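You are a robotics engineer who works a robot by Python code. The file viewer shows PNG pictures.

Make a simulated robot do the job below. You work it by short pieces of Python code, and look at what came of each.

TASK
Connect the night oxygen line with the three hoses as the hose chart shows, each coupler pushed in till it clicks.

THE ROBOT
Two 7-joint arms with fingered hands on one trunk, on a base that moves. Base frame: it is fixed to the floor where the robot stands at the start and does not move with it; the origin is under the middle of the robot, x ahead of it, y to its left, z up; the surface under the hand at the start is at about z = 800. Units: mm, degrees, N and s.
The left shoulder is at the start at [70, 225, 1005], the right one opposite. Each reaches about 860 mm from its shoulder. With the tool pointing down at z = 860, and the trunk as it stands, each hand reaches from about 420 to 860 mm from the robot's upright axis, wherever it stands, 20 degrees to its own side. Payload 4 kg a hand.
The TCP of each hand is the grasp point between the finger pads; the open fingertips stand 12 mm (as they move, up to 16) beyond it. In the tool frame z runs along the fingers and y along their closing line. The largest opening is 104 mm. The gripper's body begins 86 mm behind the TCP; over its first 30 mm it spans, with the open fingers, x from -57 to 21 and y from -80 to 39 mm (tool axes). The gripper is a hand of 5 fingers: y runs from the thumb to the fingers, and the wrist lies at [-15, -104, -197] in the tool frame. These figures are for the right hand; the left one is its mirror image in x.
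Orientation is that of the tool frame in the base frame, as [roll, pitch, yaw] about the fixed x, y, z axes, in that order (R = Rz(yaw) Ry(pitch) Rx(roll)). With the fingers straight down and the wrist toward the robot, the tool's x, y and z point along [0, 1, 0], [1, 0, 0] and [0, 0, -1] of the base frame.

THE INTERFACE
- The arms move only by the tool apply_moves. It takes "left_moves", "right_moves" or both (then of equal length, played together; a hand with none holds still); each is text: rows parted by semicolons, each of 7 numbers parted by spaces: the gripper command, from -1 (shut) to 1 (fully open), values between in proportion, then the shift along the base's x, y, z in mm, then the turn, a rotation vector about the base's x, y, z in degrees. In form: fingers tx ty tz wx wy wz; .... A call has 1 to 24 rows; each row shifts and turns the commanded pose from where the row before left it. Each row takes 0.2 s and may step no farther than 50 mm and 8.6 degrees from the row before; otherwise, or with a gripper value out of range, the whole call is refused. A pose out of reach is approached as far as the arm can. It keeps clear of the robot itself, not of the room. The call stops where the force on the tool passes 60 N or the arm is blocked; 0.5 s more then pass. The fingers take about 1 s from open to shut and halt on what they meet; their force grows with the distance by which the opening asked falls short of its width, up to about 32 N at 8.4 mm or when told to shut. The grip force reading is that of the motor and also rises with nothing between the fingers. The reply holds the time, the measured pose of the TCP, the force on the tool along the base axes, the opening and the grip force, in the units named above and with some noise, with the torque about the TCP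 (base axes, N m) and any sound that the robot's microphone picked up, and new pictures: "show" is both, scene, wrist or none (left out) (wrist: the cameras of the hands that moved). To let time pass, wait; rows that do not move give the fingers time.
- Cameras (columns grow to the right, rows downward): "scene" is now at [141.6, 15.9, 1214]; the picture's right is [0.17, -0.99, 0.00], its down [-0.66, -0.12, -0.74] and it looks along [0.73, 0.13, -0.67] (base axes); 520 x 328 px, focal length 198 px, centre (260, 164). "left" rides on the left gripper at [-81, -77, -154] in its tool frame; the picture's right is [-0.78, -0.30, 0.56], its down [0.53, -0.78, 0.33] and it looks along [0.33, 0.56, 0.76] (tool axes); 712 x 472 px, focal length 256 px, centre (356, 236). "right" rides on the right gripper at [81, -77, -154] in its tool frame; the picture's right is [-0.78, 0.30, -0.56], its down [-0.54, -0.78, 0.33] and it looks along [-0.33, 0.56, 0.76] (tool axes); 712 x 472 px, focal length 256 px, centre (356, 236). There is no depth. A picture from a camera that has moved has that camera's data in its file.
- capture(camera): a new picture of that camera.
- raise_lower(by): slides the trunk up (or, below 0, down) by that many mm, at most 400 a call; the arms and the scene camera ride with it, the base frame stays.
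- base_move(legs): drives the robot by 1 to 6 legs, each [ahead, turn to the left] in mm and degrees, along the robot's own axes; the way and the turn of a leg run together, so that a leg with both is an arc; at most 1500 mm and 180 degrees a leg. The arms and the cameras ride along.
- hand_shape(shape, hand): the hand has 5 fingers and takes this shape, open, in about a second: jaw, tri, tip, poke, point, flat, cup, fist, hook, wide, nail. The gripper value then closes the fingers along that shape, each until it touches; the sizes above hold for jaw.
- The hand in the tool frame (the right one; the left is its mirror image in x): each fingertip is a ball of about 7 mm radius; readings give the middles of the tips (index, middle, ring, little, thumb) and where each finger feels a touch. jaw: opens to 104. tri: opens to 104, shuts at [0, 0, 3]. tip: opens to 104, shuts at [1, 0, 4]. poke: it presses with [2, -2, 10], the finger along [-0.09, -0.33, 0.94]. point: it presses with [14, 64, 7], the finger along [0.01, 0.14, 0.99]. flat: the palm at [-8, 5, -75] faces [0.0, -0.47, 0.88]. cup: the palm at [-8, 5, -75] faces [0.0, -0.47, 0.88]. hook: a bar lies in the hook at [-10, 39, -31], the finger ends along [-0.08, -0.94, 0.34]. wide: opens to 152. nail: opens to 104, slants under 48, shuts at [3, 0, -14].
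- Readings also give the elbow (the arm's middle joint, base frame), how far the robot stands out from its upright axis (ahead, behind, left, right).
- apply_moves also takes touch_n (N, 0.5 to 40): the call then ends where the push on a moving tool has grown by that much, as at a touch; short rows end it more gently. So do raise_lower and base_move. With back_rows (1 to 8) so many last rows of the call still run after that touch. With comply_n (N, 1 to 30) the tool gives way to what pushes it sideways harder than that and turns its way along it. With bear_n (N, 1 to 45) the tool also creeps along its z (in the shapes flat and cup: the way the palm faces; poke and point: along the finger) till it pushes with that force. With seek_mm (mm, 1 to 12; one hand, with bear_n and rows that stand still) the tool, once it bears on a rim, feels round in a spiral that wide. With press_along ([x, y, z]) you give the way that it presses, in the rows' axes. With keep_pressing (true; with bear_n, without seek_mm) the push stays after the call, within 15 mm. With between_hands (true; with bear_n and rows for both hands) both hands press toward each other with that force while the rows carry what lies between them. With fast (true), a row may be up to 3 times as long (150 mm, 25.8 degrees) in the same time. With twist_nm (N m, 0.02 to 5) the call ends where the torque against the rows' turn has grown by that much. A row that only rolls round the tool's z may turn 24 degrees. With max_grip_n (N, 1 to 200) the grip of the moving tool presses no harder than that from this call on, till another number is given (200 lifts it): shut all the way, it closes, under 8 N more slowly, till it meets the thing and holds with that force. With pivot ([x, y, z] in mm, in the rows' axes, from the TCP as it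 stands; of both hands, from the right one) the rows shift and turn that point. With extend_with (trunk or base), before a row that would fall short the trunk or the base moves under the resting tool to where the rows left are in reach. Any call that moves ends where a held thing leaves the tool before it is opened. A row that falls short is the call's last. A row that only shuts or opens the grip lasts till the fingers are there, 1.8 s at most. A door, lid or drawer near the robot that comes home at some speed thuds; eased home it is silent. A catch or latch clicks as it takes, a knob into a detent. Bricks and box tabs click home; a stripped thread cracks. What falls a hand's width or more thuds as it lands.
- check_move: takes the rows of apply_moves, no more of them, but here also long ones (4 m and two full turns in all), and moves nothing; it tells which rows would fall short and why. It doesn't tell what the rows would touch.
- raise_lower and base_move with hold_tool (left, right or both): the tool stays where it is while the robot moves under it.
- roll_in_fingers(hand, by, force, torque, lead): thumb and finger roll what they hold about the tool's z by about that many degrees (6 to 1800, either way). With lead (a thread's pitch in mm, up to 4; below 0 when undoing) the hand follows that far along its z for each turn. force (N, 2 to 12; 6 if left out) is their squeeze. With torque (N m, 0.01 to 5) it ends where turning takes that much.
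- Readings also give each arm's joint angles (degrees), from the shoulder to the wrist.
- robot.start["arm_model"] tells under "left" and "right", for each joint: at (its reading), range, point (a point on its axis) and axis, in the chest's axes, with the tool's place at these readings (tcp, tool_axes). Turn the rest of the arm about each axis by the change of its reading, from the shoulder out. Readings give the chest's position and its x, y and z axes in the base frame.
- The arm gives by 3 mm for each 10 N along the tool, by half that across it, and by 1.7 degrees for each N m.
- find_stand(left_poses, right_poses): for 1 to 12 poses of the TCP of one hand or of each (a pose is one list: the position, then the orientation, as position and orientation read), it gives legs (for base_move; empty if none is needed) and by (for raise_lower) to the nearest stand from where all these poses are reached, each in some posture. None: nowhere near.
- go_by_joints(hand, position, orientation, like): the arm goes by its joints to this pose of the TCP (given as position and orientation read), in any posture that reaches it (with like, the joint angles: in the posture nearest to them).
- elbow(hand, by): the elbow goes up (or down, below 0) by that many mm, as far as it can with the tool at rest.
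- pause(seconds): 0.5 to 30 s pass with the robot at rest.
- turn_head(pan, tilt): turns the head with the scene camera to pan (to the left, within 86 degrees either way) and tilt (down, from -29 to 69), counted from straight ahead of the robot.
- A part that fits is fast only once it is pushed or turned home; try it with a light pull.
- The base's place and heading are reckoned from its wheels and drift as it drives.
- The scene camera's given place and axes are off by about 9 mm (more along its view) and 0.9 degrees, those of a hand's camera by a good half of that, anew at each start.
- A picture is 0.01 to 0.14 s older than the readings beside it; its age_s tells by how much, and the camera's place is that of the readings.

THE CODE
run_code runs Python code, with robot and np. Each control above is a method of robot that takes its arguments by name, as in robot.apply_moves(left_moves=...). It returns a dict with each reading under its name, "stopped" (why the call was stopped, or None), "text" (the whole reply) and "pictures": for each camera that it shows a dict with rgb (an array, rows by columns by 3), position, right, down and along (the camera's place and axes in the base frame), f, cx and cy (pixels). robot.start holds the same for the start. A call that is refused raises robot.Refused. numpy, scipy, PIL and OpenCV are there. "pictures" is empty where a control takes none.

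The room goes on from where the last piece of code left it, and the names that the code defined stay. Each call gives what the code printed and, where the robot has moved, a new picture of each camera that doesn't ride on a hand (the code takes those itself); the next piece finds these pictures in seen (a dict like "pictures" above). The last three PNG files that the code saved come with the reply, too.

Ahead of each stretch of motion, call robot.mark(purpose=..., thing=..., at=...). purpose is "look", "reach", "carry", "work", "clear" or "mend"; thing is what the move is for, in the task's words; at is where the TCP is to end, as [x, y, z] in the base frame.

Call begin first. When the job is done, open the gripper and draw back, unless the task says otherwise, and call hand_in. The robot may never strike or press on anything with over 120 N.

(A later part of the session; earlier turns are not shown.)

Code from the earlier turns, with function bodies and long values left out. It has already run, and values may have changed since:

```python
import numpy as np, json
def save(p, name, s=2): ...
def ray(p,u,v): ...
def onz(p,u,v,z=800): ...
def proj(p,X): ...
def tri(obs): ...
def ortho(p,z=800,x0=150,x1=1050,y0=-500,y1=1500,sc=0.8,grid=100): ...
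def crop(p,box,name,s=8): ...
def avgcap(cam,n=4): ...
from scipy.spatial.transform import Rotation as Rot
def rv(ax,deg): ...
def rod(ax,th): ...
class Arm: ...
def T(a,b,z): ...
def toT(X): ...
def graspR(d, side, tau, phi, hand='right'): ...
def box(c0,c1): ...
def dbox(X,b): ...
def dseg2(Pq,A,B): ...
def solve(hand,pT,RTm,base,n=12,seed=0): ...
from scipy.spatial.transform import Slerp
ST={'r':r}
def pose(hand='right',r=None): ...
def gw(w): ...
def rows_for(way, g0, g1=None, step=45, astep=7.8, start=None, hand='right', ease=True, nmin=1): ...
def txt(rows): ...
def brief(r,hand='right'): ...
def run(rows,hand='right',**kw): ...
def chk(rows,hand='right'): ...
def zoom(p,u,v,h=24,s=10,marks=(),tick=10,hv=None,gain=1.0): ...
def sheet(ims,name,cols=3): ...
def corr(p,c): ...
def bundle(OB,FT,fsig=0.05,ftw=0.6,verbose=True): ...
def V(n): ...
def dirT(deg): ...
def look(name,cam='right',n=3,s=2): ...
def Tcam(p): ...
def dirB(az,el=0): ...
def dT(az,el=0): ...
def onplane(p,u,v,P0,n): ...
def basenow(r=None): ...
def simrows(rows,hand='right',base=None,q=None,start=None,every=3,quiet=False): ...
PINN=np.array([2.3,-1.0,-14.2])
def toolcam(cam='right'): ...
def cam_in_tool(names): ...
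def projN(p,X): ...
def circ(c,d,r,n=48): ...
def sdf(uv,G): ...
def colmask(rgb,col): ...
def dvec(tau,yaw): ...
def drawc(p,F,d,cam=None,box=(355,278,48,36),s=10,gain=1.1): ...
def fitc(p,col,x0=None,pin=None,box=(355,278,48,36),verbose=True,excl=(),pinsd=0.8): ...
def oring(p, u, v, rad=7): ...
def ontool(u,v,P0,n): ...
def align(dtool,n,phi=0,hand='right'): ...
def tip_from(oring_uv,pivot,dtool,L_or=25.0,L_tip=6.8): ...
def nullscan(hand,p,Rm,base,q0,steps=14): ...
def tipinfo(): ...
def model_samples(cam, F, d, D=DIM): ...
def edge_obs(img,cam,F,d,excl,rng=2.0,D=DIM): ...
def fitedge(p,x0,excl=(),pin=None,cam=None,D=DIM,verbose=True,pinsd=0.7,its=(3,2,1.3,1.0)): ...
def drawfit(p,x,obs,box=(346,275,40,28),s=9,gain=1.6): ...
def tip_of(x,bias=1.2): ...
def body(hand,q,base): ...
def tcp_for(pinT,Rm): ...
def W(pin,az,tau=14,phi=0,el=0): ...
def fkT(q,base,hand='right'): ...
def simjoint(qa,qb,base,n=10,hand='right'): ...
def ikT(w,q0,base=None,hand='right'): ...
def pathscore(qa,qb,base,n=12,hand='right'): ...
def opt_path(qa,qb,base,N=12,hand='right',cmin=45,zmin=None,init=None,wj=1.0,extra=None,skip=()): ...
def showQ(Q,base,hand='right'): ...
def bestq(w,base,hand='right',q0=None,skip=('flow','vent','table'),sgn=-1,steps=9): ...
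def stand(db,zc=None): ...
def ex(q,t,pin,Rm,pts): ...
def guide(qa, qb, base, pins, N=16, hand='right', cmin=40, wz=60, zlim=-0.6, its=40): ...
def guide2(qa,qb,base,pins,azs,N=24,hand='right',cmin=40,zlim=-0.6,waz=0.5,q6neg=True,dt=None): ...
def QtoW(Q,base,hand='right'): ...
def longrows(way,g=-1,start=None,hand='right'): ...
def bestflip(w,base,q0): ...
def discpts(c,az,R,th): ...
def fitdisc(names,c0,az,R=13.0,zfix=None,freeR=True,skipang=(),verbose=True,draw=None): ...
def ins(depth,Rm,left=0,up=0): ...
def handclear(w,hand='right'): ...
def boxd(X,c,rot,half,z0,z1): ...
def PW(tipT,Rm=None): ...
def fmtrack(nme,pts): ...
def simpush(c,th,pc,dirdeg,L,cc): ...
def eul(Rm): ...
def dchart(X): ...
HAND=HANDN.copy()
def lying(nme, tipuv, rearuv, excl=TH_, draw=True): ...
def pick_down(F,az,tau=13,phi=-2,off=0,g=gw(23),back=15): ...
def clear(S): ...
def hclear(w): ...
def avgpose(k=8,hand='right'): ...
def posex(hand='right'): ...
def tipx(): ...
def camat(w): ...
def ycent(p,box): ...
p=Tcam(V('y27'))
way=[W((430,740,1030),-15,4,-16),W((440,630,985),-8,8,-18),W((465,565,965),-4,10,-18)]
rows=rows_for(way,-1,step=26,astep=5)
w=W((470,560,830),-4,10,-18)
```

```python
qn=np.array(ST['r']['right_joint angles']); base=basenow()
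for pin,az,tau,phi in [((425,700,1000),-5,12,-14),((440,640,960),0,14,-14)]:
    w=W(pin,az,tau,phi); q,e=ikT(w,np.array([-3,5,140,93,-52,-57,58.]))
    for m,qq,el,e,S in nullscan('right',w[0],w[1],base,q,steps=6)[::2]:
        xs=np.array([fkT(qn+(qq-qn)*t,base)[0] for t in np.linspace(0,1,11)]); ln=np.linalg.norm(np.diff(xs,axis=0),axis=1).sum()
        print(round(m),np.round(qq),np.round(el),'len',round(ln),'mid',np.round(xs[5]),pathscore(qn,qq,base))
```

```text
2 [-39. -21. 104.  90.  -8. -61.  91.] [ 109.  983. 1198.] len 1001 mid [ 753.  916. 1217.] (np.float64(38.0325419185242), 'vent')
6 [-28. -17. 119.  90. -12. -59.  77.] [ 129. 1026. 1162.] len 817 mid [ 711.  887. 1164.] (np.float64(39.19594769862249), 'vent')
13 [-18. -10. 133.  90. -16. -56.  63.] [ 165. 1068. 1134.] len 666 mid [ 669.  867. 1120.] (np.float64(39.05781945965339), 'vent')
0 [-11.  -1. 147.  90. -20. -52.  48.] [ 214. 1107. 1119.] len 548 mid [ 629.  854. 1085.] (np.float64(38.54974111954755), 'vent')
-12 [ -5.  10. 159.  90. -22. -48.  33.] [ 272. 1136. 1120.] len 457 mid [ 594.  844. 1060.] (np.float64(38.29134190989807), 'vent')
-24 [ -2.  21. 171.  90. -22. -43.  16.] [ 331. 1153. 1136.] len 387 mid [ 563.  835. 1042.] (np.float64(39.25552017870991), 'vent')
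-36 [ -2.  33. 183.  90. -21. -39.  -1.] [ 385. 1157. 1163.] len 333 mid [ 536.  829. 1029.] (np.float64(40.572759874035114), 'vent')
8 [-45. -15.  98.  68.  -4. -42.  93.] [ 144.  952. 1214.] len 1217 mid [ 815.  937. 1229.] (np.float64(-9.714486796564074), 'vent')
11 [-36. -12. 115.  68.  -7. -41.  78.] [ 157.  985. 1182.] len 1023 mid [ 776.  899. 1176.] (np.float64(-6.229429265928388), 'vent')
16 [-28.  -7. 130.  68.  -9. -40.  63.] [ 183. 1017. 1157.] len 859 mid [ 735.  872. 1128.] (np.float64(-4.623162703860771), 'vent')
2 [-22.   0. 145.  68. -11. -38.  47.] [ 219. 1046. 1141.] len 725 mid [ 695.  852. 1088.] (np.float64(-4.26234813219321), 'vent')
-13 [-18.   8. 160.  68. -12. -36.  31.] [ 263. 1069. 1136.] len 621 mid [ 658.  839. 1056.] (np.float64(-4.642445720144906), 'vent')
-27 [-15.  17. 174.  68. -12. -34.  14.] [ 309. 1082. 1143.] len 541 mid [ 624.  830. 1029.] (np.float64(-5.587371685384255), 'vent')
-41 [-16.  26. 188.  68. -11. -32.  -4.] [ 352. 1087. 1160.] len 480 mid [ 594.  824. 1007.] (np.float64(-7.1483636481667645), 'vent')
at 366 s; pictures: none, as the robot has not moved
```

```python
import inspect
look('z0','right'); look('z0s','scene')
brief(ST['r']); print(basenow())
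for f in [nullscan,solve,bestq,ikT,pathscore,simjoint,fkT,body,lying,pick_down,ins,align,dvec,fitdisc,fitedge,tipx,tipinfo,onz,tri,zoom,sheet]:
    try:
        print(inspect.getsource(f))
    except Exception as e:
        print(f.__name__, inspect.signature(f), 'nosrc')
```

```text
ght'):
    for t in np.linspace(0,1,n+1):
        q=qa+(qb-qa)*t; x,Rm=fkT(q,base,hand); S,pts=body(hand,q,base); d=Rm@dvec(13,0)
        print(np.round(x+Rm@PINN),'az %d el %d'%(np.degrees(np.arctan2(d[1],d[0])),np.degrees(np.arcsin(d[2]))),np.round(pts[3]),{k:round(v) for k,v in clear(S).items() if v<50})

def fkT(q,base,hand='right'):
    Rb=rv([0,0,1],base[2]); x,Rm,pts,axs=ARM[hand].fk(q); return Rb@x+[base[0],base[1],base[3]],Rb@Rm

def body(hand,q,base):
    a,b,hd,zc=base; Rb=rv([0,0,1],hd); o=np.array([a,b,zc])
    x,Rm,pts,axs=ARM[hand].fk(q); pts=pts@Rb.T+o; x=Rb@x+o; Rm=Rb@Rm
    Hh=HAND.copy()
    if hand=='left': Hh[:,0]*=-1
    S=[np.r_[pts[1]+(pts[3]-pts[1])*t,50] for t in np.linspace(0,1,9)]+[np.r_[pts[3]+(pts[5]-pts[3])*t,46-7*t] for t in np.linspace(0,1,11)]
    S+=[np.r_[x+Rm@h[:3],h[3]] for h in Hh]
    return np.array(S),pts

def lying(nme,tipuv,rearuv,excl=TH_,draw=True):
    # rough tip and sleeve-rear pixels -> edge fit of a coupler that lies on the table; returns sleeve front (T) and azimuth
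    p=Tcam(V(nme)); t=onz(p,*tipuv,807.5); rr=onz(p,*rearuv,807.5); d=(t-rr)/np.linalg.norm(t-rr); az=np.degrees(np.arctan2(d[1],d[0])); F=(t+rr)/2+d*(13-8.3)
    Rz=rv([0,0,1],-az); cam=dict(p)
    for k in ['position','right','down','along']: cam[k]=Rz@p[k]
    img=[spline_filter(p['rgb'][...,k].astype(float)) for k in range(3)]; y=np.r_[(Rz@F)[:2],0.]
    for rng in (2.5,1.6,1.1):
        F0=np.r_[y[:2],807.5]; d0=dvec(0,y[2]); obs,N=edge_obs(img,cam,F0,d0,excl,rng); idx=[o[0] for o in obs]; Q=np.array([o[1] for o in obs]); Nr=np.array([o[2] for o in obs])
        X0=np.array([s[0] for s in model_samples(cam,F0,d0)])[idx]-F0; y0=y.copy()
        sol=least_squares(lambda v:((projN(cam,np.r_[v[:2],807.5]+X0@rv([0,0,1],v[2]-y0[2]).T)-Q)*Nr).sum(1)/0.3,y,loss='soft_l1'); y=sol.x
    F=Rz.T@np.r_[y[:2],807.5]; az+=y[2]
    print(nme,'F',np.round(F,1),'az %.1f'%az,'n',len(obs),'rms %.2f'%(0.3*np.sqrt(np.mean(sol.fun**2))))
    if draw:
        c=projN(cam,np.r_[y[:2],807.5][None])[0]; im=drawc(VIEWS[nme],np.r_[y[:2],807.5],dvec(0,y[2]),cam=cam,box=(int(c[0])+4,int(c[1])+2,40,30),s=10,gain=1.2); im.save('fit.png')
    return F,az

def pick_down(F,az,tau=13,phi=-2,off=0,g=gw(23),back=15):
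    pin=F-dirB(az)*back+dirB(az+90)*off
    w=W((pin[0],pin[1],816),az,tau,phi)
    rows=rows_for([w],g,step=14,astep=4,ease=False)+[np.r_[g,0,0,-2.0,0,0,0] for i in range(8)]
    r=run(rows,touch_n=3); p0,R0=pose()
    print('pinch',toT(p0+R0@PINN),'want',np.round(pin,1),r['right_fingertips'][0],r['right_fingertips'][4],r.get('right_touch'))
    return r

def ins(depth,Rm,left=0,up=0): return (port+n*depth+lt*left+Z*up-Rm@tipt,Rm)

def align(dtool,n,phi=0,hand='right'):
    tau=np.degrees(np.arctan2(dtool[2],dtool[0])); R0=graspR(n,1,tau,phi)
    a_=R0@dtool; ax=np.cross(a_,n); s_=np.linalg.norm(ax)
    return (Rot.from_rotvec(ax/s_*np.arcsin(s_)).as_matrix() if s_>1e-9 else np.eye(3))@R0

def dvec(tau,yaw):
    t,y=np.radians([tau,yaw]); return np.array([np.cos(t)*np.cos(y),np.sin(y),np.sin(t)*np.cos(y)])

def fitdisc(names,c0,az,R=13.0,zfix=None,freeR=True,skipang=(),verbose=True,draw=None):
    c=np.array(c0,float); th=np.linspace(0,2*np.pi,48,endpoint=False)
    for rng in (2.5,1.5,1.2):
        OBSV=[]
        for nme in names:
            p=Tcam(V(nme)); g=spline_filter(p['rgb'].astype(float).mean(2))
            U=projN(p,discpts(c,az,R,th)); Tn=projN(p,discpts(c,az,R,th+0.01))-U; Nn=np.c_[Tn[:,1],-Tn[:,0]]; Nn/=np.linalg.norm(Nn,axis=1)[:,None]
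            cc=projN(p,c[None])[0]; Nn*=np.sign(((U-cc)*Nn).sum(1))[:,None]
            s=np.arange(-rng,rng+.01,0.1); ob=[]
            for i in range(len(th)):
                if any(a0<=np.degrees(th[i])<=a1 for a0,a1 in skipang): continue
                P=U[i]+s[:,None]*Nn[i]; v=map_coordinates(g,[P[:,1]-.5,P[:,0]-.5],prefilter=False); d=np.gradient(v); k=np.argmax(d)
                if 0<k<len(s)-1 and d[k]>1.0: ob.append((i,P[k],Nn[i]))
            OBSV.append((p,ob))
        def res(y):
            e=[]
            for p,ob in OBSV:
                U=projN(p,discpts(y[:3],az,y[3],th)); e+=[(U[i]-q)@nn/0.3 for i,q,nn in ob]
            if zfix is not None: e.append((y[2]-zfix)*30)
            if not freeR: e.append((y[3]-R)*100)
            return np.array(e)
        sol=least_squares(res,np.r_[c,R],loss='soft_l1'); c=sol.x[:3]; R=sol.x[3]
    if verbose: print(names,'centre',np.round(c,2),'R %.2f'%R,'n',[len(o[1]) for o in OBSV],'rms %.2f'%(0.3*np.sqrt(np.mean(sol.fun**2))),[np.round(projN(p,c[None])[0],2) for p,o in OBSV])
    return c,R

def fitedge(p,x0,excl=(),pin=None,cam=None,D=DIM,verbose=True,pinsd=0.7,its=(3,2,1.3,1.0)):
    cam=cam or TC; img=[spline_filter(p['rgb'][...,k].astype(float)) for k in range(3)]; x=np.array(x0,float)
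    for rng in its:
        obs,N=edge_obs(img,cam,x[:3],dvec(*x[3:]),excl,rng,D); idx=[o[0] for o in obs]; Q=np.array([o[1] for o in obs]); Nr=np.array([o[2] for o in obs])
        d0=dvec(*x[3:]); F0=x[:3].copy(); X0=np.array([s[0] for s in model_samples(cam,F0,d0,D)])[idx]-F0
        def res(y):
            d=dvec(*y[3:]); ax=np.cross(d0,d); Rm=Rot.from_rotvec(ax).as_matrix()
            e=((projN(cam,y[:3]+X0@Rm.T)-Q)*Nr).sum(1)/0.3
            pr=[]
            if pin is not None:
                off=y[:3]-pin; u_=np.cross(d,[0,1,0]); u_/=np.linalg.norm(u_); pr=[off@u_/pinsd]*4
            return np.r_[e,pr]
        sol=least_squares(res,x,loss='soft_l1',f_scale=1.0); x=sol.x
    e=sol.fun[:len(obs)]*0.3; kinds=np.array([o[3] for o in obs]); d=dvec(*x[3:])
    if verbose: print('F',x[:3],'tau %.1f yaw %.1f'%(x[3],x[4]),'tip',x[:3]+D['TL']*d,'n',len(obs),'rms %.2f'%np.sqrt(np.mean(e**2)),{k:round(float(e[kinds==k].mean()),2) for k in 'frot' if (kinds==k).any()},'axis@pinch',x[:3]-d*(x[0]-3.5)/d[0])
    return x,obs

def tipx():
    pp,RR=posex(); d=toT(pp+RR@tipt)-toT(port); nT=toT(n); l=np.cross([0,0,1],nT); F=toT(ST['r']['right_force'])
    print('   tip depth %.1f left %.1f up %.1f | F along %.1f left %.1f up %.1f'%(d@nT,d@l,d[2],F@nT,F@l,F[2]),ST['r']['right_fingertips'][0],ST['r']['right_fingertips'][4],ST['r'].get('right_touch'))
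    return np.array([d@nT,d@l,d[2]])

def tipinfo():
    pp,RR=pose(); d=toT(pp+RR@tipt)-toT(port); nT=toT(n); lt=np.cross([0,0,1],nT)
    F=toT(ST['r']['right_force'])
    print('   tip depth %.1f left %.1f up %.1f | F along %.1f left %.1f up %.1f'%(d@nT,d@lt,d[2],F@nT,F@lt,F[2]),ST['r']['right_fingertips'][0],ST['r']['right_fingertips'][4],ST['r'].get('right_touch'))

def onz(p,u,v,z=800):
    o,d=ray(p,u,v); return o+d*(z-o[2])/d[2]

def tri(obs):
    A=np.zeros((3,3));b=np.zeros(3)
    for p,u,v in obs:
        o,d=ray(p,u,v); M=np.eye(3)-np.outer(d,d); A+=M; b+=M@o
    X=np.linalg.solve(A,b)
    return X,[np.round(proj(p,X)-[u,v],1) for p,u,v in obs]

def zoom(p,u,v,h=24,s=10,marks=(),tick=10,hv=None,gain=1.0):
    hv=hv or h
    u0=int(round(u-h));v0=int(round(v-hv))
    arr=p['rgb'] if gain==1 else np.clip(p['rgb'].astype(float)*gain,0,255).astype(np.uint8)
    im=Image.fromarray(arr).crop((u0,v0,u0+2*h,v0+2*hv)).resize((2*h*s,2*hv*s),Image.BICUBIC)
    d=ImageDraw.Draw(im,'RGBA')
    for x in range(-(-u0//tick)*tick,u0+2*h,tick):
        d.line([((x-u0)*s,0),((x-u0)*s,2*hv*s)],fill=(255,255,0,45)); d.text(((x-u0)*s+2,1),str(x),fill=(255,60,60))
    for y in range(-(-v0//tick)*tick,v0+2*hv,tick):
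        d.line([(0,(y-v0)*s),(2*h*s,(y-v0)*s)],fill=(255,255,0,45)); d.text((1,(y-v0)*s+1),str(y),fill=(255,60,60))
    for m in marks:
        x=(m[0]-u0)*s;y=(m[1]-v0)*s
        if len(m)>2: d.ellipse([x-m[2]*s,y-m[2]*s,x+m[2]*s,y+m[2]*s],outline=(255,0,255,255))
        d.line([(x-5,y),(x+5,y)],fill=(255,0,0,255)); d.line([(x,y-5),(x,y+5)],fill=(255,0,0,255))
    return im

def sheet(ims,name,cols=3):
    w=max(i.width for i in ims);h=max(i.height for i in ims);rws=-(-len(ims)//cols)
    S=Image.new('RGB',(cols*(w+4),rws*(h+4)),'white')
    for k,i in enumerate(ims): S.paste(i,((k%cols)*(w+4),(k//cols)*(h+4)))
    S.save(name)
at 366 s; pictures: z0.png, z0s.png
```

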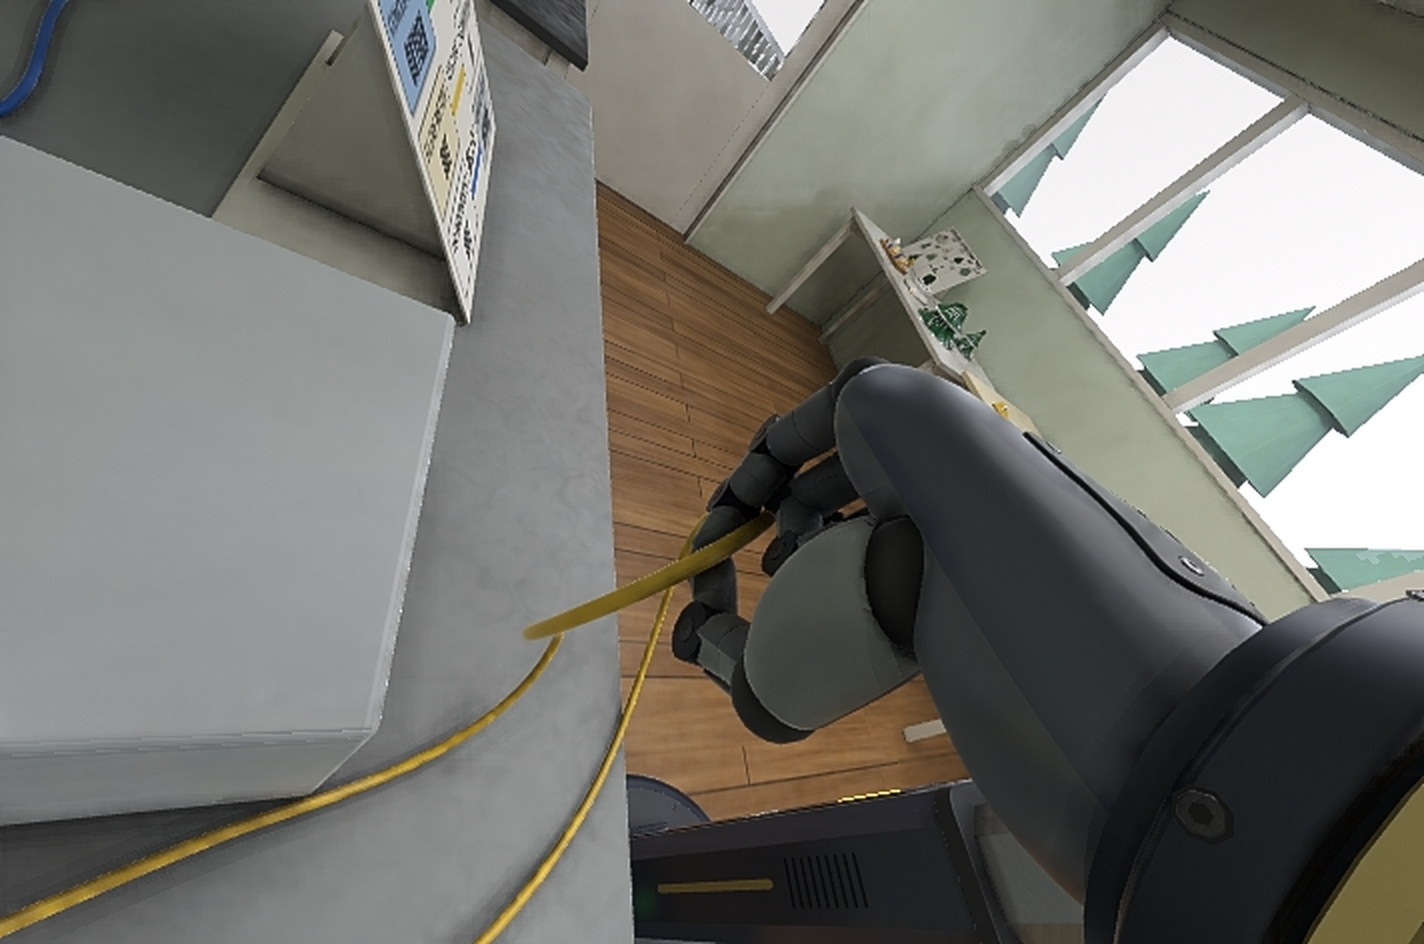

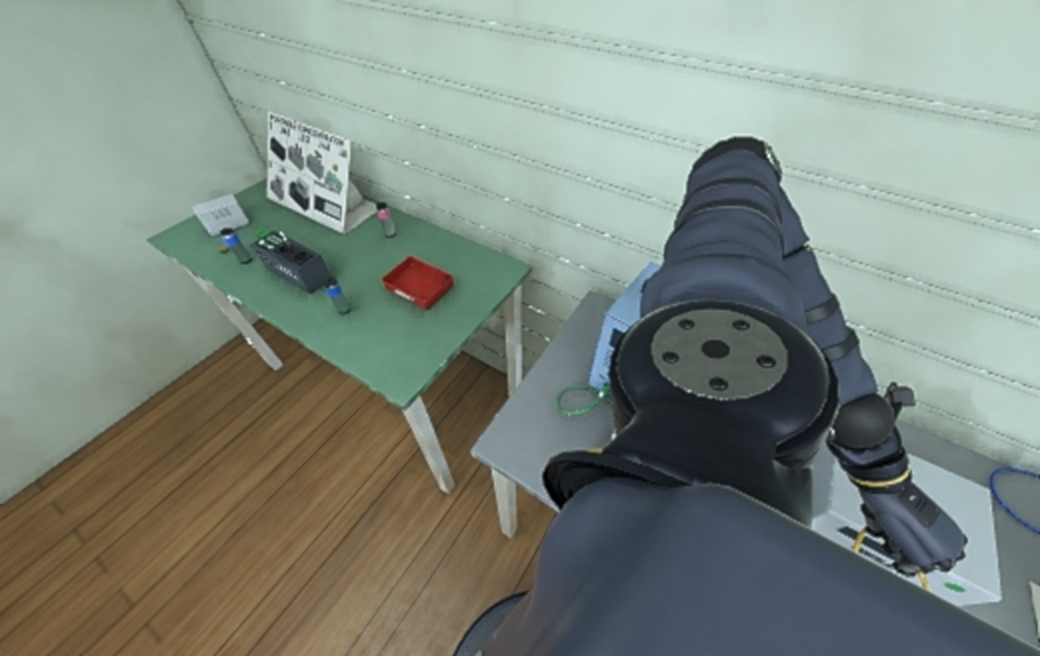

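```python
brief(ST['r']); print(basenow())
for j in robot.start['arm_model']['right']['joints'] if isinstance(robot.start['arm_model']['right'],dict) and 'joints' in robot.start['arm_model']['right'] else [robot.start['arm_model']['right']]: print(j)
print(PINN,HAND)
```

```text
t 365.4 stop None | T [ 405.8  857.2 1055.9] ori [165.7, -0.2, -32.2] F [-0.2, 1.0, 0.4] w 0.0 gf 10.2 q [74.8, 78.3, 147.4, 116.2, -36.9, -3.6, -29.0] elb [ 530.  1233.3 1409.6]
   >> right joints allow a turn about the tool's z of: [0.0, 0.0]
(np.float64(-17.02624655673074), np.float64(1115.2871410216248), 90.0, np.float64(1440.5))
{'at': [58.51, 35.69, -18.93, 110.47, 44.29, -115.1, 29.82], 'range': [[-66.0, 170.0], [-23.0, 147.0], [-147.0, 147.0], [2.0, 144.0], [-164.0, 164.0], [-115.0, 115.0], [-172.0, 172.0]], 'point': [[69.8, -155.0, 0.1], [69.8, -225.0, 0.1], [138.4, -282.8, -41.9], [311.5, -412.3, -125.7], [366.0, -376.6, -48.2], [444.3, -281.6, 122.8], [477.4, -281.6, 78.9]], 'axis': [[0.0, -1.0, 0.0], [-0.5222, 0.0, -0.8528], [0.6926, -0.5834, -0.4242], [-0.3012, -0.7683, 0.5648], [0.3718, 0.4509, 0.8115], [0.3976, -0.8672, 0.2996], [0.6019, 0.0001, -0.7985]], 'slides': [False, False, False, False, False, False, False], 'tcp': [548.8, -266.6, -74.4], 'tool_axes': [[-0.0007, 1.0, -0.0004], [1.0, 0.0007, 0.0002], [0.0002, -0.0004, -1.0]]}
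[  2.3  -1.  -14.2] [[  86.   -84.  -163.    24. ]
 [  50.   -85.  -168.    14. ]
 [ -15.   -50.  -128.    38. ]
 [ -15.   -75.  -160.    38. ]
 [ -15.   -15.   -90.    30. ]
 [   3.   -35.   -72.    20. ]
 [   5.    33.   -75.    12. ]
 [   5.    39.   -43.     9. ]
 [   4.    25.   -23.     8. ]
 [ -12.    30.   -70.    11. ]
 [ -28.    28.   -70.    11. ]
 [ -45.    22.   -74.    11. ]
 [ -43.    20.   -46.     9. ]
 [ -28.    26.   -36.     9. ]
 [ -11.    27.   -34.     9. ]
 [   2.5  -38.   -27.    10. ]]
at 366 s; pictures: none, as the robot has not moved
```

```python
q_now=np.array(ST['r']['right_joint angles'],float); w_now=pose()
KP={'now':w_now,'lay':W((395,520,835),0,16,-10),'pick':W((478,990,808),30,13,-2),'pre':W((260,1180,880),7.7,15,0),'plug':W((345,1191,842),7.7,15,0)}
def track(q,wa,wb,ba,bb,n=12):
    sl=Slerp([0,1],Rot.from_matrix([wa[1],wb[1]])); mm=1e9; cm=(1e9,'')
    for t in np.linspace(0,1,n+1)[1:]:
        w=(wa[0]+(wb[0]-wa[0])*t,sl(t).as_matrix()); b=tuple(np.array(ba)+(np.array(bb)-np.array(ba))*t)
        q,e=ikT(w,q,b); S,pts=body('right',q,b); c=clear(S[:20]); k=min(c,key=c.get)
        if c[k]<cm[0]: cm=(round(c[k]),k)
        if e>3e-3: mm=-1
    return q,mm,cm,pts[3]
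for db in (-300,-400,-500):
  for zc in (1440,1370,1300):
    b=stand(db,zc); print('--- db',db,'zc',zc)
    for k,w in KP.items():
        r_=bestq(w,b)
        print('  ',k,None if r_ is None else (round(r_[0]),round(r_[1]),np.round(r_[2]),np.round(r_[3]),r_[4],r_[5]))
```

```text
--- db -300 zc 1440
   now (42, 21, array([  72.,    1.,  126.,  122., -109.,  -62.,   91.]), array([ 229., 1195., 1326.]), {}, 217)
   lay (89, 45, array([ -19.,   50., -102.,   77.,   31.,  -42., -101.]), array([ 448.,  805., 1227.]), {'vent': 31}, 107)
   pick (42, 22, array([-20.,  16.,   9.,  79., -13., -87., 150.]), array([ 304.,  797., 1136.]), {'bottle': 2, 'cap': 36, 'hum': 13}, 32)
   pre (65, 32, array([  57.,   29., -112.,   69.,   88.,  -83., -136.]), array([ 350., 1132., 1272.]), {}, 185)
   plug (24, 12, array([ 23., -11.,  38.,  55., -53., -95., 157.]), array([ 158., 1025., 1145.]), {'bottle': 43, 'hum': 21}, 115)
--- db -300 zc 1370
   now (27, 14, array([  51.,   -9.,   99.,  130., -101.,  -93.,   75.]), array([ 176., 1138., 1160.]), {}, 197)
   lay (81, 41, array([-25.,  60., -98.,  94.,  22., -48., -95.]), array([ 484.,  805., 1206.]), {'vent': 31}, 99)
   pick (42, 23, array([-20.,   2.,  28.,  96., -28., -92., 129.]), array([ 228.,  791., 1054.]), {'bottle': 2, 'cap': 36, 'hum': 13}, 32)
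   pre (58, 29, array([  67.,   35., -115.,   84.,   91.,  -86., -130.]), array([ 381., 1141., 1251.]), {}, 170)
   plug (57, 28, array([  63.,   39., -116.,   73.,   89.,  -82., -144.]), array([ 402., 1119., 1240.]), {'bottle': 43, 'hum': 21}, 110)
--- db -300 zc 1300
   now (16, 8, array([  45.,   -4.,   84.,  136., -109., -104.,   61.]), array([ 205., 1121., 1068.]), {}, 153)
   lay (72, 36, array([ -28.,   68., -101.,  108.,   14.,  -52.,  -87.]), array([ 507.,  817., 1178.]), {'vent': 31}, 89)
   pick (34, 17, array([-16.,  -6.,  37., 110., -36., -98., 114.]), array([187., 807., 979.]), {'bottle': 2, 'cap': 36, 'hum': 13}, 32)
   pre (51, 26, array([  77.,   39., -118.,   95.,   97.,  -89., -126.]), array([ 402., 1144., 1230.]), {}, 155)
   plug (55, 28, array([  72.,   45., -117.,   86.,   91.,  -87., -139.]), array([ 430., 1115., 1217.]), {'bottle': 43, 'hum': 21}, 98)
--- db -400 zc 1440
   now (30, 15, array([ -51.,   80.,   13.,  112.,  101.,  -97., -142.]), array([ 534.,  758., 1393.]), {}, 217)
   lay (103, 52, array([ -14.,   57.,  -93.,   88.,   40.,  -53., -113.]), array([ 472.,  735., 1248.]), {'vent': 31}, 106)
   pick (42, 29, array([  0.,   6.,  23.,  66., -33., -85., 138.]), array([ 250.,  804., 1113.]), {'bottle': 2, 'cap': 36, 'hum': 13}, 32)
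   pre (30, 15, array([  57.,   13., -111.,   33.,   93.,  -88., -157.]), array([ 263., 1055., 1258.]), {}, 198)
   plug None
--- db -400 zc 1370
   now (41, 20, array([  95.,   -3.,  124.,  120., -134.,  -66.,  112.]), array([ 210., 1115., 1386.]), {}, 217)
   lay (79, 40, array([ -11.,   66., -100.,  104.,   35.,  -56., -104.]), array([ 502.,  752., 1222.]), {'vent': 31}, 98)
   pick (42, 21, array([ -0.,  -2.,  33.,  84., -41., -91., 124.]), array([ 208.,  800., 1040.]), {'bottle': 2, 'cap': 36, 'hum': 13}, 32)
   pre (49, 25, array([  71.,   21., -121.,   56.,  103.,  -88., -147.]), array([ 311., 1078., 1256.]), {}, 189)
   plug (27, 14, array([ 43.,  -9.,  51.,  39., -69., -97., 158.]), array([ 170., 1017., 1138.]), {'bottle': 43, 'hum': 21}, 115)
--- db -400 zc 1300
   now (35, 18, array([ 103.,   -5.,  116.,  125., -143.,  -69.,  110.]), array([ 195., 1109., 1366.]), {}, 217)
   lay (51, 26, array([  -4.,   75., -112.,  118.,   29.,  -57.,  -96.]), array([ 522.,  771., 1197.]), {'vent': 31}, 91)
   pick (33, 17, array([  1.,  -6.,  37.,  98., -46., -98., 112.]), array([187., 807., 971.]), {'bottle': 2, 'cap': 36, 'hum': 13}, 32)
   pre (49, 24, array([  81.,   26., -123.,   70.,  106.,  -91., -142.]), array([ 340., 1082., 1240.]), {}, 176)
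   plug (15, 7, array([  40.,  -14.,   43.,   58.,  -68., -108.,  148.]), array([ 142., 1005., 1062.]), {'bottle': 43, 'hum': 21}, 115)
--- db -500 zc 1440
   now (35, 17, array([  85.,   -6.,  125.,   97., -128.,  -80.,  126.]), array([ 193., 1013., 1398.]), {}, 217)
   lay (103, 51, array([  -0.,   59.,  -95.,   93.,   51.,  -61., -120.]), array([ 481.,  682., 1254.]), {'vent': 31}, 105)
   pick (42, 22, array([ 18.,  16.,   0.,  40., -17., -85., 150.]), array([ 301.,  804., 1146.]), {'bottle': 2, 'cap': 36, 'hum': 13}, 32)
   pre None
   plug None
--- db -500 zc 1370
   now (37, 18, array([  98.,   -5.,  126.,  104., -140.,  -78.,  127.]), array([ 197., 1014., 1404.]), {}, 217)
   lay (70, 35, array([  11.,   69., -109.,  109.,   49.,  -61., -111.]), array([ 508.,  705., 1233.]), {'vent': 31}, 98)
   pick (42, 24, array([ 16.,   2.,  31.,  64., -46., -91., 129.]), array([ 229.,  792., 1058.]), {'bottle': 2, 'cap': 36, 'hum': 13}, 32)
   pre None
   plug None
--- db -500 zc 1300
   now (32, 16, array([ 107.,   -7.,  122.,  109., -147.,  -82.,  126.]), array([ 185., 1003., 1387.]), {}, 217)
   lay (41, 20, array([  18.,   78., -116.,  124.,   45.,  -65., -108.]), array([ 528.,  702., 1218.]), {'vent': 31}, 93)
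   pick (35, 18, array([ 19.,  -5.,  40.,  80., -57., -95., 115.]), array([189., 806., 993.]), {'bottle': 2, 'cap': 36, 'hum': 13}, 32)
   pre (3, 2, array([  69.,    5., -106.,   16.,   92., -104., -170.]), array([ 219.,  992., 1178.]), {}, 197)
   plug None
at 366 s; pictures: none, as the robot has not moved
```

```python
def interval(w,b,q0,steps=12,show=True):
    res=nullscan('right',w[0],w[1],b,q0,steps=steps); out=[]
    for m,qq,el,e,S in res:
        if e<2e-3 and m>-1:
            c=clear(S[:20]); k=min(c,key=c.get); out.append((m,qq,el,k,c[k]))
    if show:
        for o in out[::2]: print('     m %d'%o[0],np.round(o[1]),np.round(o[2]),o[3],round(o[4]))
    return out
qA=np.array([11,8,136,116,-57,-82,53.])
for db,zc in ((0,1440),(-150,1440),(-300,1440),(-400,1440)):
    b=stand(db,zc); print('db',db,'now'); q,e=ikT(w_now,qA,b); qA=q; interval(w_now,b,q)
```

```text
db 0 now
     m 0 [ -28.  -14.  101.  116.  -23. -114.   90.] [ 146. 1029. 1156.] cap 216
     m 6 [ -16.  -11.  112.  116.  -34. -108.   78.] [ 164. 1085. 1128.] cap 198
     m 15 [  -5.   -5.  122.  116.  -44. -100.   67.] [ 196. 1146. 1112.] bottle 173
     m 15 [  6.   3. 132. 116. -53. -89.  57.] [ 241. 1206. 1112.] cap 149
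     m 6 [ 16.  14. 140. 116. -61. -76.  49.] [ 298. 1258. 1130.] cap 135
     m 0 [ 25.  26. 148. 116. -67. -62.  41.] [ 360. 1295. 1168.] cap 146
db -150 now
     m 3 [   6.  -11.  101.  126.  -60. -112.   76.] [ 163. 1063. 1114.] bottle 198
     m 15 [ 19.  -7. 111. 126. -68. -99.  70.] [ 184. 1135. 1126.] cap 184
     m 17 [ 32.  -1. 121. 126. -75. -85.  65.] [ 219. 1201. 1154.] cap 176
     m 17 [ 44.   7. 129. 126. -81. -69.  62.] [ 266. 1252. 1198.] cap 181
     m 12 [ 56.  18. 135. 126. -87. -53.  60.] [ 321. 1283. 1253.] cap 196
     m 7 [ 67.  29. 139. 126. -95. -37.  60.] [ 377. 1290. 1314.] conc 203
     m 5 [  77.   39.  141.  126. -105.  -23.   65.] [ 426. 1274. 1370.] conc 209
     m 5 [  85.   46.  142.  126. -120.  -14.   76.] [ 454. 1253. 1404.] conc 213
     m 6 [  89.   50.  141.  126. -137.  -10.   92.] [ 468. 1238. 1422.] conc 215
db -300 now
     m 4 [  28.  -14.   90.  122.  -83. -110.   86.] [ 147. 1037. 1153.] cap 214
     m 10 [ 42. -13. 101. 122. -90. -96.  85.] [ 154. 1098. 1193.] cap 214
     m 14 [ 55.  -9. 112. 122. -97. -82.  86.] [ 176. 1150. 1244.] cap 217
     m 20 [  67.   -2.  122.  122. -105.  -67.   89.] [ 211. 1186. 1302.] conc 217
     m 16 [  78.    6.  131.  122. -115.  -54.   95.] [ 256. 1202. 1360.] conc 217
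     m 10 [  87.   14.  137.  122. -128.  -43.  104.] [ 303. 1200. 1411.] conc 217
     m 6 [  94.   22.  141.  122. -143.  -35.  116.] [ 344. 1187. 1448.] conc 217
     m 3 [ 100.   29.  144.  122. -159.  -31.  131.] [ 377. 1167. 1474.] conc 217
db -400 now
     m 0 [  36.  -15.   82.  112.  -91. -115.   97.] [ 141.  979. 1181.] conc 217
     m 7 [  49.  -16.   94.  112.  -98. -102.   98.] [ 139. 1029. 1228.] conc 217
     m 9 [  62.  -13.  107.  112. -106.  -89.  101.] [ 151. 1070. 1282.] conc 217
     m 14 [  74.   -8.  119.  112. -115.  -76.  106.] [ 178. 1099. 1341.] conc 217
     m 17 [  85.   -1.  129.  112. -126.  -65.  113.] [ 217. 1113. 1397.] conc 217
     m 9 [  93.    7.  137.  112. -139.  -55.  123.] [ 262. 1111. 1445.] conc 217
     m 2 [ 100.   16.  144.  112. -154.  -49.  136.] [ 308. 1098. 1481.] conc 217
at 366 s; pictures: none, as the robot has not moved
```

```python
def bestA(w,b,q0,steps=12):
    q,e=ikT(w,q0,b)
    out=interval(w,b,q,steps=steps,show=False)
    if not out: return None
    o=max(out,key=lambda o:min(o[0],o[4]/2)); return (round(o[0]),np.round(o[1]),np.round(o[2]),o[3],round(o[4]),len(out))
for db in (-350,-450,-550):
  for zc in (1440,1360):
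    b=stand(db,zc); print('--- db',db,zc)
    for az in (-20,10,40):
        w=W((385,500,835),az,16,-10); print('  lay az',az,bestA(w,b,[0,0,120,80,-20,-50,70.]),hclear(w))
    w=W((410,900,808),60,13,-2); print('  pick',bestA(w,b,[0,6,23,66,-33,-85,120.]),hclear(w))
for db in (100,0,-100,-200):
  for zc in (1440,1360):
    b=stand(db,zc); print('--- db',db,zc)
    for k in ('pre','plug'): print('  ',k,bestA(KP[k],b,[0,0,90,90,-50,-90,100.]))
```

```text
--- db -350 1440
  lay az -20 (12, array([-48., -11.,  49.,  80.,  -7., -74., 156.]), array([ 159.,  601., 1212.]), 'vent', 74, 14) {}
  lay az 10 (8, array([-56., -15.,  38.,  81., -26., -54., 156.]), array([ 134.,  577., 1247.]), 'vent', 146, 8) {}
  lay az 40 (4, array([ -4., -19., 142.,  74.,  64., -28., -38.]), array([ 111.,  798., 1126.]), 'vent', 207, 2) {}
  pick (30, array([-36.,   8.,   5.,  92., -32., -70., 139.]), array([ 258.,  658., 1166.]), 'vent', 153, 11) {'vent': 24}
--- db -350 1360
  lay az -20 (9, array([  6., -14., 134.,  98., -39., -57.,  87.]), array([ 145.,  857., 1036.]), 'vent', 74, 10) {}
  lay az 10 (3, array([  8., -18., 144., 100.,  -4., -35.,  39.]), array([ 115.,  863., 1044.]), 'vent', 146, 2) {}
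  lay az 40 (0, array([ -0., -22., 147.,  94.,  49., -39., -20.]), array([  93.,  818., 1051.]), 'vent', 207, 1) {}
  pick (24, array([-42.,   1.,  13., 111., -32., -76., 125.]), array([ 221.,  627., 1103.]), 'vent', 153, 12) {'vent': 24}
--- db -450 1440
  lay az -20 (11, array([ 18., -12., 134.,  88., -61., -47., 106.]), array([ 154.,  824., 1126.]), 'vent', 74, 15) {}
  lay az 10 (4, array([ 20., -17., 143.,  91., -30., -19.,  59.]), array([ 122.,  828., 1135.]), 'vent', 146, 6) {}
  lay az 40 (1, array([ 12., -22., 145.,  88.,  55., -24., -35.]), array([  95.,  784., 1133.]), 'vent', 207, 1) {}
  pick (33, array([-22.,  10.,   2.,  85., -30., -77., 135.]), array([ 267.,  634., 1131.]), 'vent', 153, 13) {'vent': 24}
--- db -450 1360
  lay az -20 (10, array([ 25., -12., 137., 106., -54., -53.,  89.]), array([ 150.,  857., 1058.]), 'vent', 74, 8) {}
  lay az 10 (2, array([ 23., -21., 143., 110., -19., -32.,  48.]), array([  99.,  844., 1067.]), 'vent', 146, 2) {}
  lay az 40 None {}
  pick (27, array([-26.,   4.,  10., 104., -32., -85., 121.]), array([ 236.,  608., 1056.]), 'vent', 153, 13) {'vent': 24}
--- db -550 1440
  lay az -20 (10, array([ 33., -10., 137.,  90., -79., -45., 116.]), array([ 161.,  802., 1159.]), 'vent', 74, 15) {}
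  lay az 10 (3, array([ 34., -18., 144.,  95., -61., -16.,  84.]), array([ 119.,  798., 1166.]), 'vent', 146, 4) {}
  lay az 40 (0, array([ 27., -23., 147.,  95.,  52., -18., -40.]), array([  89.,  761., 1158.]), 'vent', 207, 1) {}
  pick (34, array([ -5.,  11.,  -1.,  72., -29., -80., 134.]), array([ 271.,  626., 1116.]), 'vent', 153, 17) {'vent': 24}
--- db -550 1360
  lay az -20 (8, array([ 42., -11., 139., 108., -73., -46.,  99.]), array([ 159.,  842., 1107.]), 'vent', 74, 9) {}
  lay az 10 (1, array([ 40., -22., 144., 113., -40., -25.,  61.]), array([  97.,  821., 1110.]), 'vent', 146, 2) {}
  lay az 40 None {}
  pick (25, array([ -9.,   6.,   7.,  92., -33., -90., 120.]), array([ 247.,  601., 1033.]), 'vent', 153, 16) {'vent': 24}
--- db 100 1440
   pre (2, array([-55., -16.,   7., 113., -29., -88., 170.]), array([ 120., 1036., 1242.]), 'hum', 198, 2)
   plug (11, array([-46., -11.,  21., 103., -22., -84., 161.]), array([ 152., 1065., 1200.]), 'hum', 115, 4)
--- db 100 1360
   pre (2, array([-64., -15.,   3., 130., -28., -97., 168.]), array([ 124., 1008., 1201.]), 'hum', 198, 2)
   plug (11, array([-55.,  -8.,  17., 121., -18., -95., 161.]), array([ 167., 1028., 1156.]), 'hum', 115, 4)
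--- db 0 1440
   pre (5, array([ -39.,  -15.,    7.,  110.,  -32., -101.,  167.]), array([ 124.,  997., 1181.]), 'hum', 198, 2)
   plug (13, array([-32., -10.,  20., 100., -26., -95., 159.]), array([ 159., 1029., 1153.]), 'hum', 115, 5)
--- db 0 1360
   pre (3, array([ -44.,  -16.,    4.,  127.,  -35., -112.,  161.]), array([ 118.,  978., 1119.]), 'hum', 198, 3)
   plug (9, array([ -37.,  -11.,   19.,  118.,  -27., -106.,  153.]), array([ 152., 1006., 1088.]), 'hum', 115, 5)
--- db -100 1440
   pre (7, array([ -22.,  -16.,    9.,  103.,  -36., -108.,  163.]), array([ 121.,  982., 1138.]), 'hum', 198, 3)
   plug (13, array([ -17.,   -7.,   18.,   92.,  -29., -102.,  159.]), array([ 172., 1009., 1120.]), 'hum', 115, 6)
--- db -100 1360
   pre (-1, array([ -24.,  -23.,   11.,  119.,  -47., -116.,  150.]), array([  82.,  981., 1073.]), 'hum', 198, 1)
   plug (5, array([ -17.,  -15.,   24.,  109.,  -39., -110.,  145.]), array([ 129., 1009., 1048.]), 'hum', 115, 3)
--- db -200 1440
   pre (5, array([  -5.,  -17.,   15.,   89.,  -42., -110.,  161.]), array([ 114.,  979., 1123.]), 'hum', 198, 3)
   plug (12, array([   1.,   -8.,   22.,   78.,  -36., -103.,  158.]), array([ 171., 1007., 1112.]), 'hum', 115, 10)
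--- db -200 1360
   pre None
   plug (5, array([   2.,  -18.,   30.,   95.,  -51., -109.,  142.]), array([ 117., 1015., 1044.]), 'hum', 115, 3)
at 366 s; pictures: none, as the robot has not moved
```

```python
print([l for l in ST['r']['text'].split('\n') if 'stands out' in l or 'trunk' in l or 'left_position' in l or 'left_elbow' in l])
import time
t0=time.time()
def famA(w,b):
    best=None
    for q0 in ([0,0,90,90,-50,-90,100.],[-20,10,20,90,-30,-90,130.]):
        r_=bestA(w,b,q0,steps=9)
        if r_ and (best is None or r_[0]>best[0]): best=r_
    return best
for hd,a0 in ((90,-17),(90,-120),(65,-60)):
  for bb in (950,1100):
    for phi in (0,25):
        b=(a0,bb,hd,1440)
        print(hd,a0,bb,'phi',phi)
        for k,w in (('pre',W((270,1181,870),7.7,15,phi)),('plug',W((345,1191,842),7.7,15,phi))): print('     ',k,famA(w,b))
print(time.time()-t0)
```

```text
['left_position: [36.6, 1562.5, 1373.7]', 'left_elbow: [-247.7, 1453.2, 1382.7]', 'trunk travel left (down, up): [-934.0, 6.0]', 'stands out: [506.0, 297.0, 554.0, 619.0]']
90 -17 950 phi 0
      pre (6, array([ -10.,  -17.,   16.,   92.,  -41., -108.,  160.]), array([ 115.,  986., 1125.]), 'hum', 184, 4)
      plug (13, array([  -5.,   -9.,   22.,   83.,  -36., -102.,  156.]), array([ 162., 1010., 1113.]), 'hum', 115, 7)
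90 -17 950 phi 25
      pre (6, array([-25., -15.,  12., 108., -25., -87., 166.]), array([ 124.,  902., 1143.]), 'bottle', 181, 3)
      plug (11, array([-20.,  -8.,  20., 100., -17., -84., 161.]), array([ 169.,  925., 1126.]), 'bottle', 104, 4)
90 -17 1100 phi 0
      pre (7, array([ -36.,  -16.,   10.,  107.,  -32., -100.,  165.]), array([ 123., 1000., 1169.]), 'hum', 184, 3)
      plug (13, array([-30.,  -9.,  19.,  99., -27., -96., 159.]), array([ 162., 1024., 1147.]), 'hum', 115, 5)
90 -17 1100 phi 25
      pre (3, array([-51., -15.,  10., 117., -19., -72., 169.]), array([ 123.,  935., 1223.]), 'bottle', 181, 2)
      plug (11, array([-43., -12.,  23., 109., -10., -70., 159.]), array([ 149.,  963., 1189.]), 'bottle', 104, 4)
90 -120 950 phi 0
      pre (11, array([  -5.,  -12.,   30.,   90.,  -41., -103.,  147.]), array([  47., 1010., 1115.]), 'hum', 184, 7)
      plug (19, array([  1.,  -3.,  35.,  77., -37., -96., 145.]), array([ 101., 1041., 1110.]), 'hum', 115, 14)
90 -120 950 phi 25
      pre (15, array([-22.,  -6.,  24., 105., -14., -88., 157.]), array([  76.,  916., 1128.]), 'bottle', 181, 6)
      plug (20, array([-13.,  -3.,  36.,  93., -13., -81., 146.]), array([  98.,  962., 1115.]), 'bottle', 104, 19)
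90 -120 1100 phi 0
      pre (15, array([ -33.,   -6.,   21.,  105.,  -23., -100.,  156.]), array([  77., 1009., 1153.]), 'hum', 184, 6)
      plug (20, array([-24.,  -3.,  33.,  93., -23., -92., 148.]), array([ 100., 1051., 1132.]), 'hum', 115, 16)
90 -120 1100 phi 25
      pre (12, array([-45., -11.,  27., 114.,  -6., -73., 155.]), array([  53.,  953., 1196.]), 'bottle', 181, 5)
      plug (21, array([-38.,  -1.,  33., 102.,   2., -71., 151.]), array([ 109.,  977., 1171.]), 'bottle', 104, 10)
65 -60 950 phi 0
      pre (7, array([   3.,  -13.,   -6.,   74.,  -40., -108.,  160.]), array([ 118.,  984., 1121.]), 'hum', 184, 5)
      plug (14, array([  11.,   -8.,   -1.,   62.,  -36., -101.,  158.]), array([ 169., 1011., 1123.]), 'hum', 115, 8)
65 -60 950 phi 25
      pre (10, array([-11.,  -9.,  -7.,  95., -26., -91., 162.]), array([ 108.,  901., 1116.]), 'bottle', 181, 4)
      plug (17, array([ -3.,  -6.,   3.,  84., -23., -85., 155.]), array([ 142.,  933., 1111.]), 'bottle', 104, 7)
65 -60 1100 phi 0
      pre (12, array([ -22.,   -9.,   -4.,   98.,  -40., -103.,  154.]), array([  81.,  999., 1130.]), 'hum', 184, 6)
      plug (16, array([-13.,  -4.,   3.,  88., -35., -99., 151.]), array([ 130., 1025., 1115.]), 'hum', 115, 8)
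65 -60 1100 phi 25
      pre (16, array([-35.,  -6.,   0., 112., -23., -81., 156.]), array([  68.,  929., 1160.]), 'bottle', 181, 5)
      plug (21, array([-26.,  -1.,   8., 102., -15., -79., 151.]), array([ 117.,  955., 1135.]), 'bottle', 104, 7)
4.155708074569702
at 366 s; pictures: none, as the robot has not moved
```

```python
qBm=[30,40,-105,85,70,-75,-130.]; qBp=[30,40,-105,85,-110,75,50.]
def fam(w,b,q0):
    return bestA(w,b,q0,steps=9)
def fmt(r_): return 'None' if r_ is None else 'm%d %s elb%s %s %d n%d'%(r_[0],r_[1].astype(int).tolist(),r_[2].astype(int).tolist(),r_[3],r_[4],r_[5])
for db in (-100,-250,-400):
    b=stand(db,1440); print('--- db',db)
    for k,w in (('pick20',W((440,950,808),20,13,-2)),('pick45',W((420,920,808),45,13,-2)),('pick70',W((410,900,808),70,13,-2)),('pre',W((270,1181,870),7.7,15,0)),('plug',W((345,1191,842),7.7,15,0))):
        print('  ',k,'B-',fmt(fam(w,b,qBm))); print('        B+',fmt(fam(w,b,qBp)))
```

```text
--- db -100
   pick20 B- m25 [-36, 53, -46, 89, 21, -67, -147] elb[462, 972, 1261] hum 49 n13
        B+ m20 [19, 55, -127, 89, -143, 50, 68] elb[469, 1140, 1244] hum 49 n13
   pick45 B- m46 [-8, 53, -101, 88, 9, -69, -125] elb[460, 1051, 1229] hum 118 n12
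        B+ m3 [14, 45, -136, 88, -161, 65, 74] elb[431, 1131, 1201] bottle 108 n3
   pick70 B- m37 [-16, 48, -102, 82, -11, -78, -132] elb[439, 1017, 1214] vent 135 n11
        B+ None
   pre B- m34 [37, 45, -105, 100, 64, -81, -114] elb[428, 1228, 1239] bottle 155 n15
        B+ m34 [37, 45, -105, 100, -116, 81, 66] elb[428, 1228, 1239] bottle 155 n15
   plug B- m41 [36, 51, -105, 92, 64, -74, -126] elb[451, 1212, 1254] bottle 114 n15
        B+ m41 [36, 51, -105, 92, -116, 74, 54] elb[451, 1212, 1254] bottle 114 n15
--- db -250
   pick20 B- m35 [27, 57, -112, 87, 53, -61, -136] elb[474, 1019, 1262] hum 49 n14
        B+ m35 [27, 57, -112, 87, -127, 61, 44] elb[474, 1019, 1262] hum 49 n14
   pick45 B- m34 [14, 55, -106, 93, 26, -73, -138] elb[468, 978, 1240] hum 121 n12
        B+ m15 [31, 49, -132, 93, -147, 66, 54] elb[448, 1041, 1239] hum 120 n9
   pick70 B- m30 [13, 51, -117, 93, 7, -79, -139] elb[455, 974, 1224] vent 131 n11
        B+ m0 [27, 43, -142, 93, -164, 76, 55] elb[424, 1036, 1211] vent 139 n1
   pre B- m32 [51, 35, -107, 78, 80, -83, -131] elb[379, 1151, 1257] bottle 166 n15
        B+ m32 [51, 35, -107, 78, -100, 83, 49] elb[379, 1151, 1257] bottle 166 n15
   plug B- m29 [54, 36, -117, 68, 86, -74, -143] elb[388, 1153, 1268] hum 115 n15
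        B+ m37 [49, 38, -108, 68, -100, 78, 37] elb[394, 1138, 1257] hum 115 n15
--- db -400
   pick20 B- m21 [47, 46, -124, 72, 75, -63, -151] elb[432, 956, 1268] hum 49 n12
        B+ m41 [38, 49, -106, 72, -114, 70, 26] elb[443, 923, 1253] hum 49 n14
   pick45 B- m22 [38, 49, -117, 84, 45, -71, -150] elb[445, 919, 1252] hum 121 n10
        B+ m29 [38, 49, -117, 84, -135, 71, 30] elb[445, 919, 1252] hum 121 n11
   pick70 B- m19 [32, 50, -120, 91, 22, -75, -153] elb[449, 898, 1244] vent 134 n8
        B+ m10 [43, 44, -137, 91, -152, 71, 36] elb[428, 942, 1249] vent 139 n6
   pre B- m11 [54, 11, -105, 27, 87, -88, -161] elb[255, 1048, 1245] hum 184 n15
        B+ m25 [54, 11, -105, 27, -93, 88, 19] elb[255, 1048, 1245] hum 184 n14
   plug B- None
        B+ m0 [50, 6, -107, 2, -89, 84, 0] elb[224, 1033, 1222] hum 118 n1
at 366 s; pictures: none, as the robot has not moved
```

```python
for db,dz in ((-100,0),(-200,0),(-200,-130),(-270,-130),(-340,-130),(-340,-180),(-340,-238)):
    b=stand(db,1440+dz); S,pts=body('right',q_now,b); x_,R_=fkT(q_now,b); print(db,dz,np.round(x_+R_@PINN),{k:round(v) for k,v in clear(S).items() if v<80})
robot.mark(purpose='carry',thing='yellow hose (lay its slack on the table)',at=T(406,517,820).tolist())
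r=robot.base_move(legs=[[-200,0]]); ST['r']=r; brief(r)
r=robot.raise_lower(by=-130); ST['r']=r; brief(r); print(basenow())
look('z1','right')
```

```text
-100 0 [ 410.  761. 1070.] {}
-200 0 [ 410.  661. 1070.] {}
-200 -130 [410. 661. 940.] {'vent': 39}
-270 -130 [410. 591. 940.] {'vent': 41}
-340 -130 [410. 521. 940.] {'vent': 76, 'chart': 78}
-340 -180 [410. 521. 890.] {'vent': 39, 'chart': 65}
-340 -238 [410. 521. 832.] {'vent': 3, 'chart': 45}
t 367.9 stop None | T [ 405.5  653.9 1055. ] ori [165.7, -0.2, -32.2] F [0.2, -0.1, 0.4] w 0.0 gf 10.2 q [74.8, 78.3, 147.3, 116.2, -37.1, -3.7, -28.8] elb [ 530.7 1032.  1407.3]
t 370.2 stop None | T [405.7 656.2 926.5] ori [165.7, -0.2, -32.1] F [-0.5, 0.2, 0.0] w 0.0 gf 10.0 q [74.6, 78.2, 147.5, 116.3, -36.9, -3.8, -28.9] elb [ 532.1 1033.8 1281. ]
(np.float64(-17.82485753414989), np.float64(913.0764285939525), 89.8, np.float64(1310.2))
at 372 s; pictures: scene, z1.png
```

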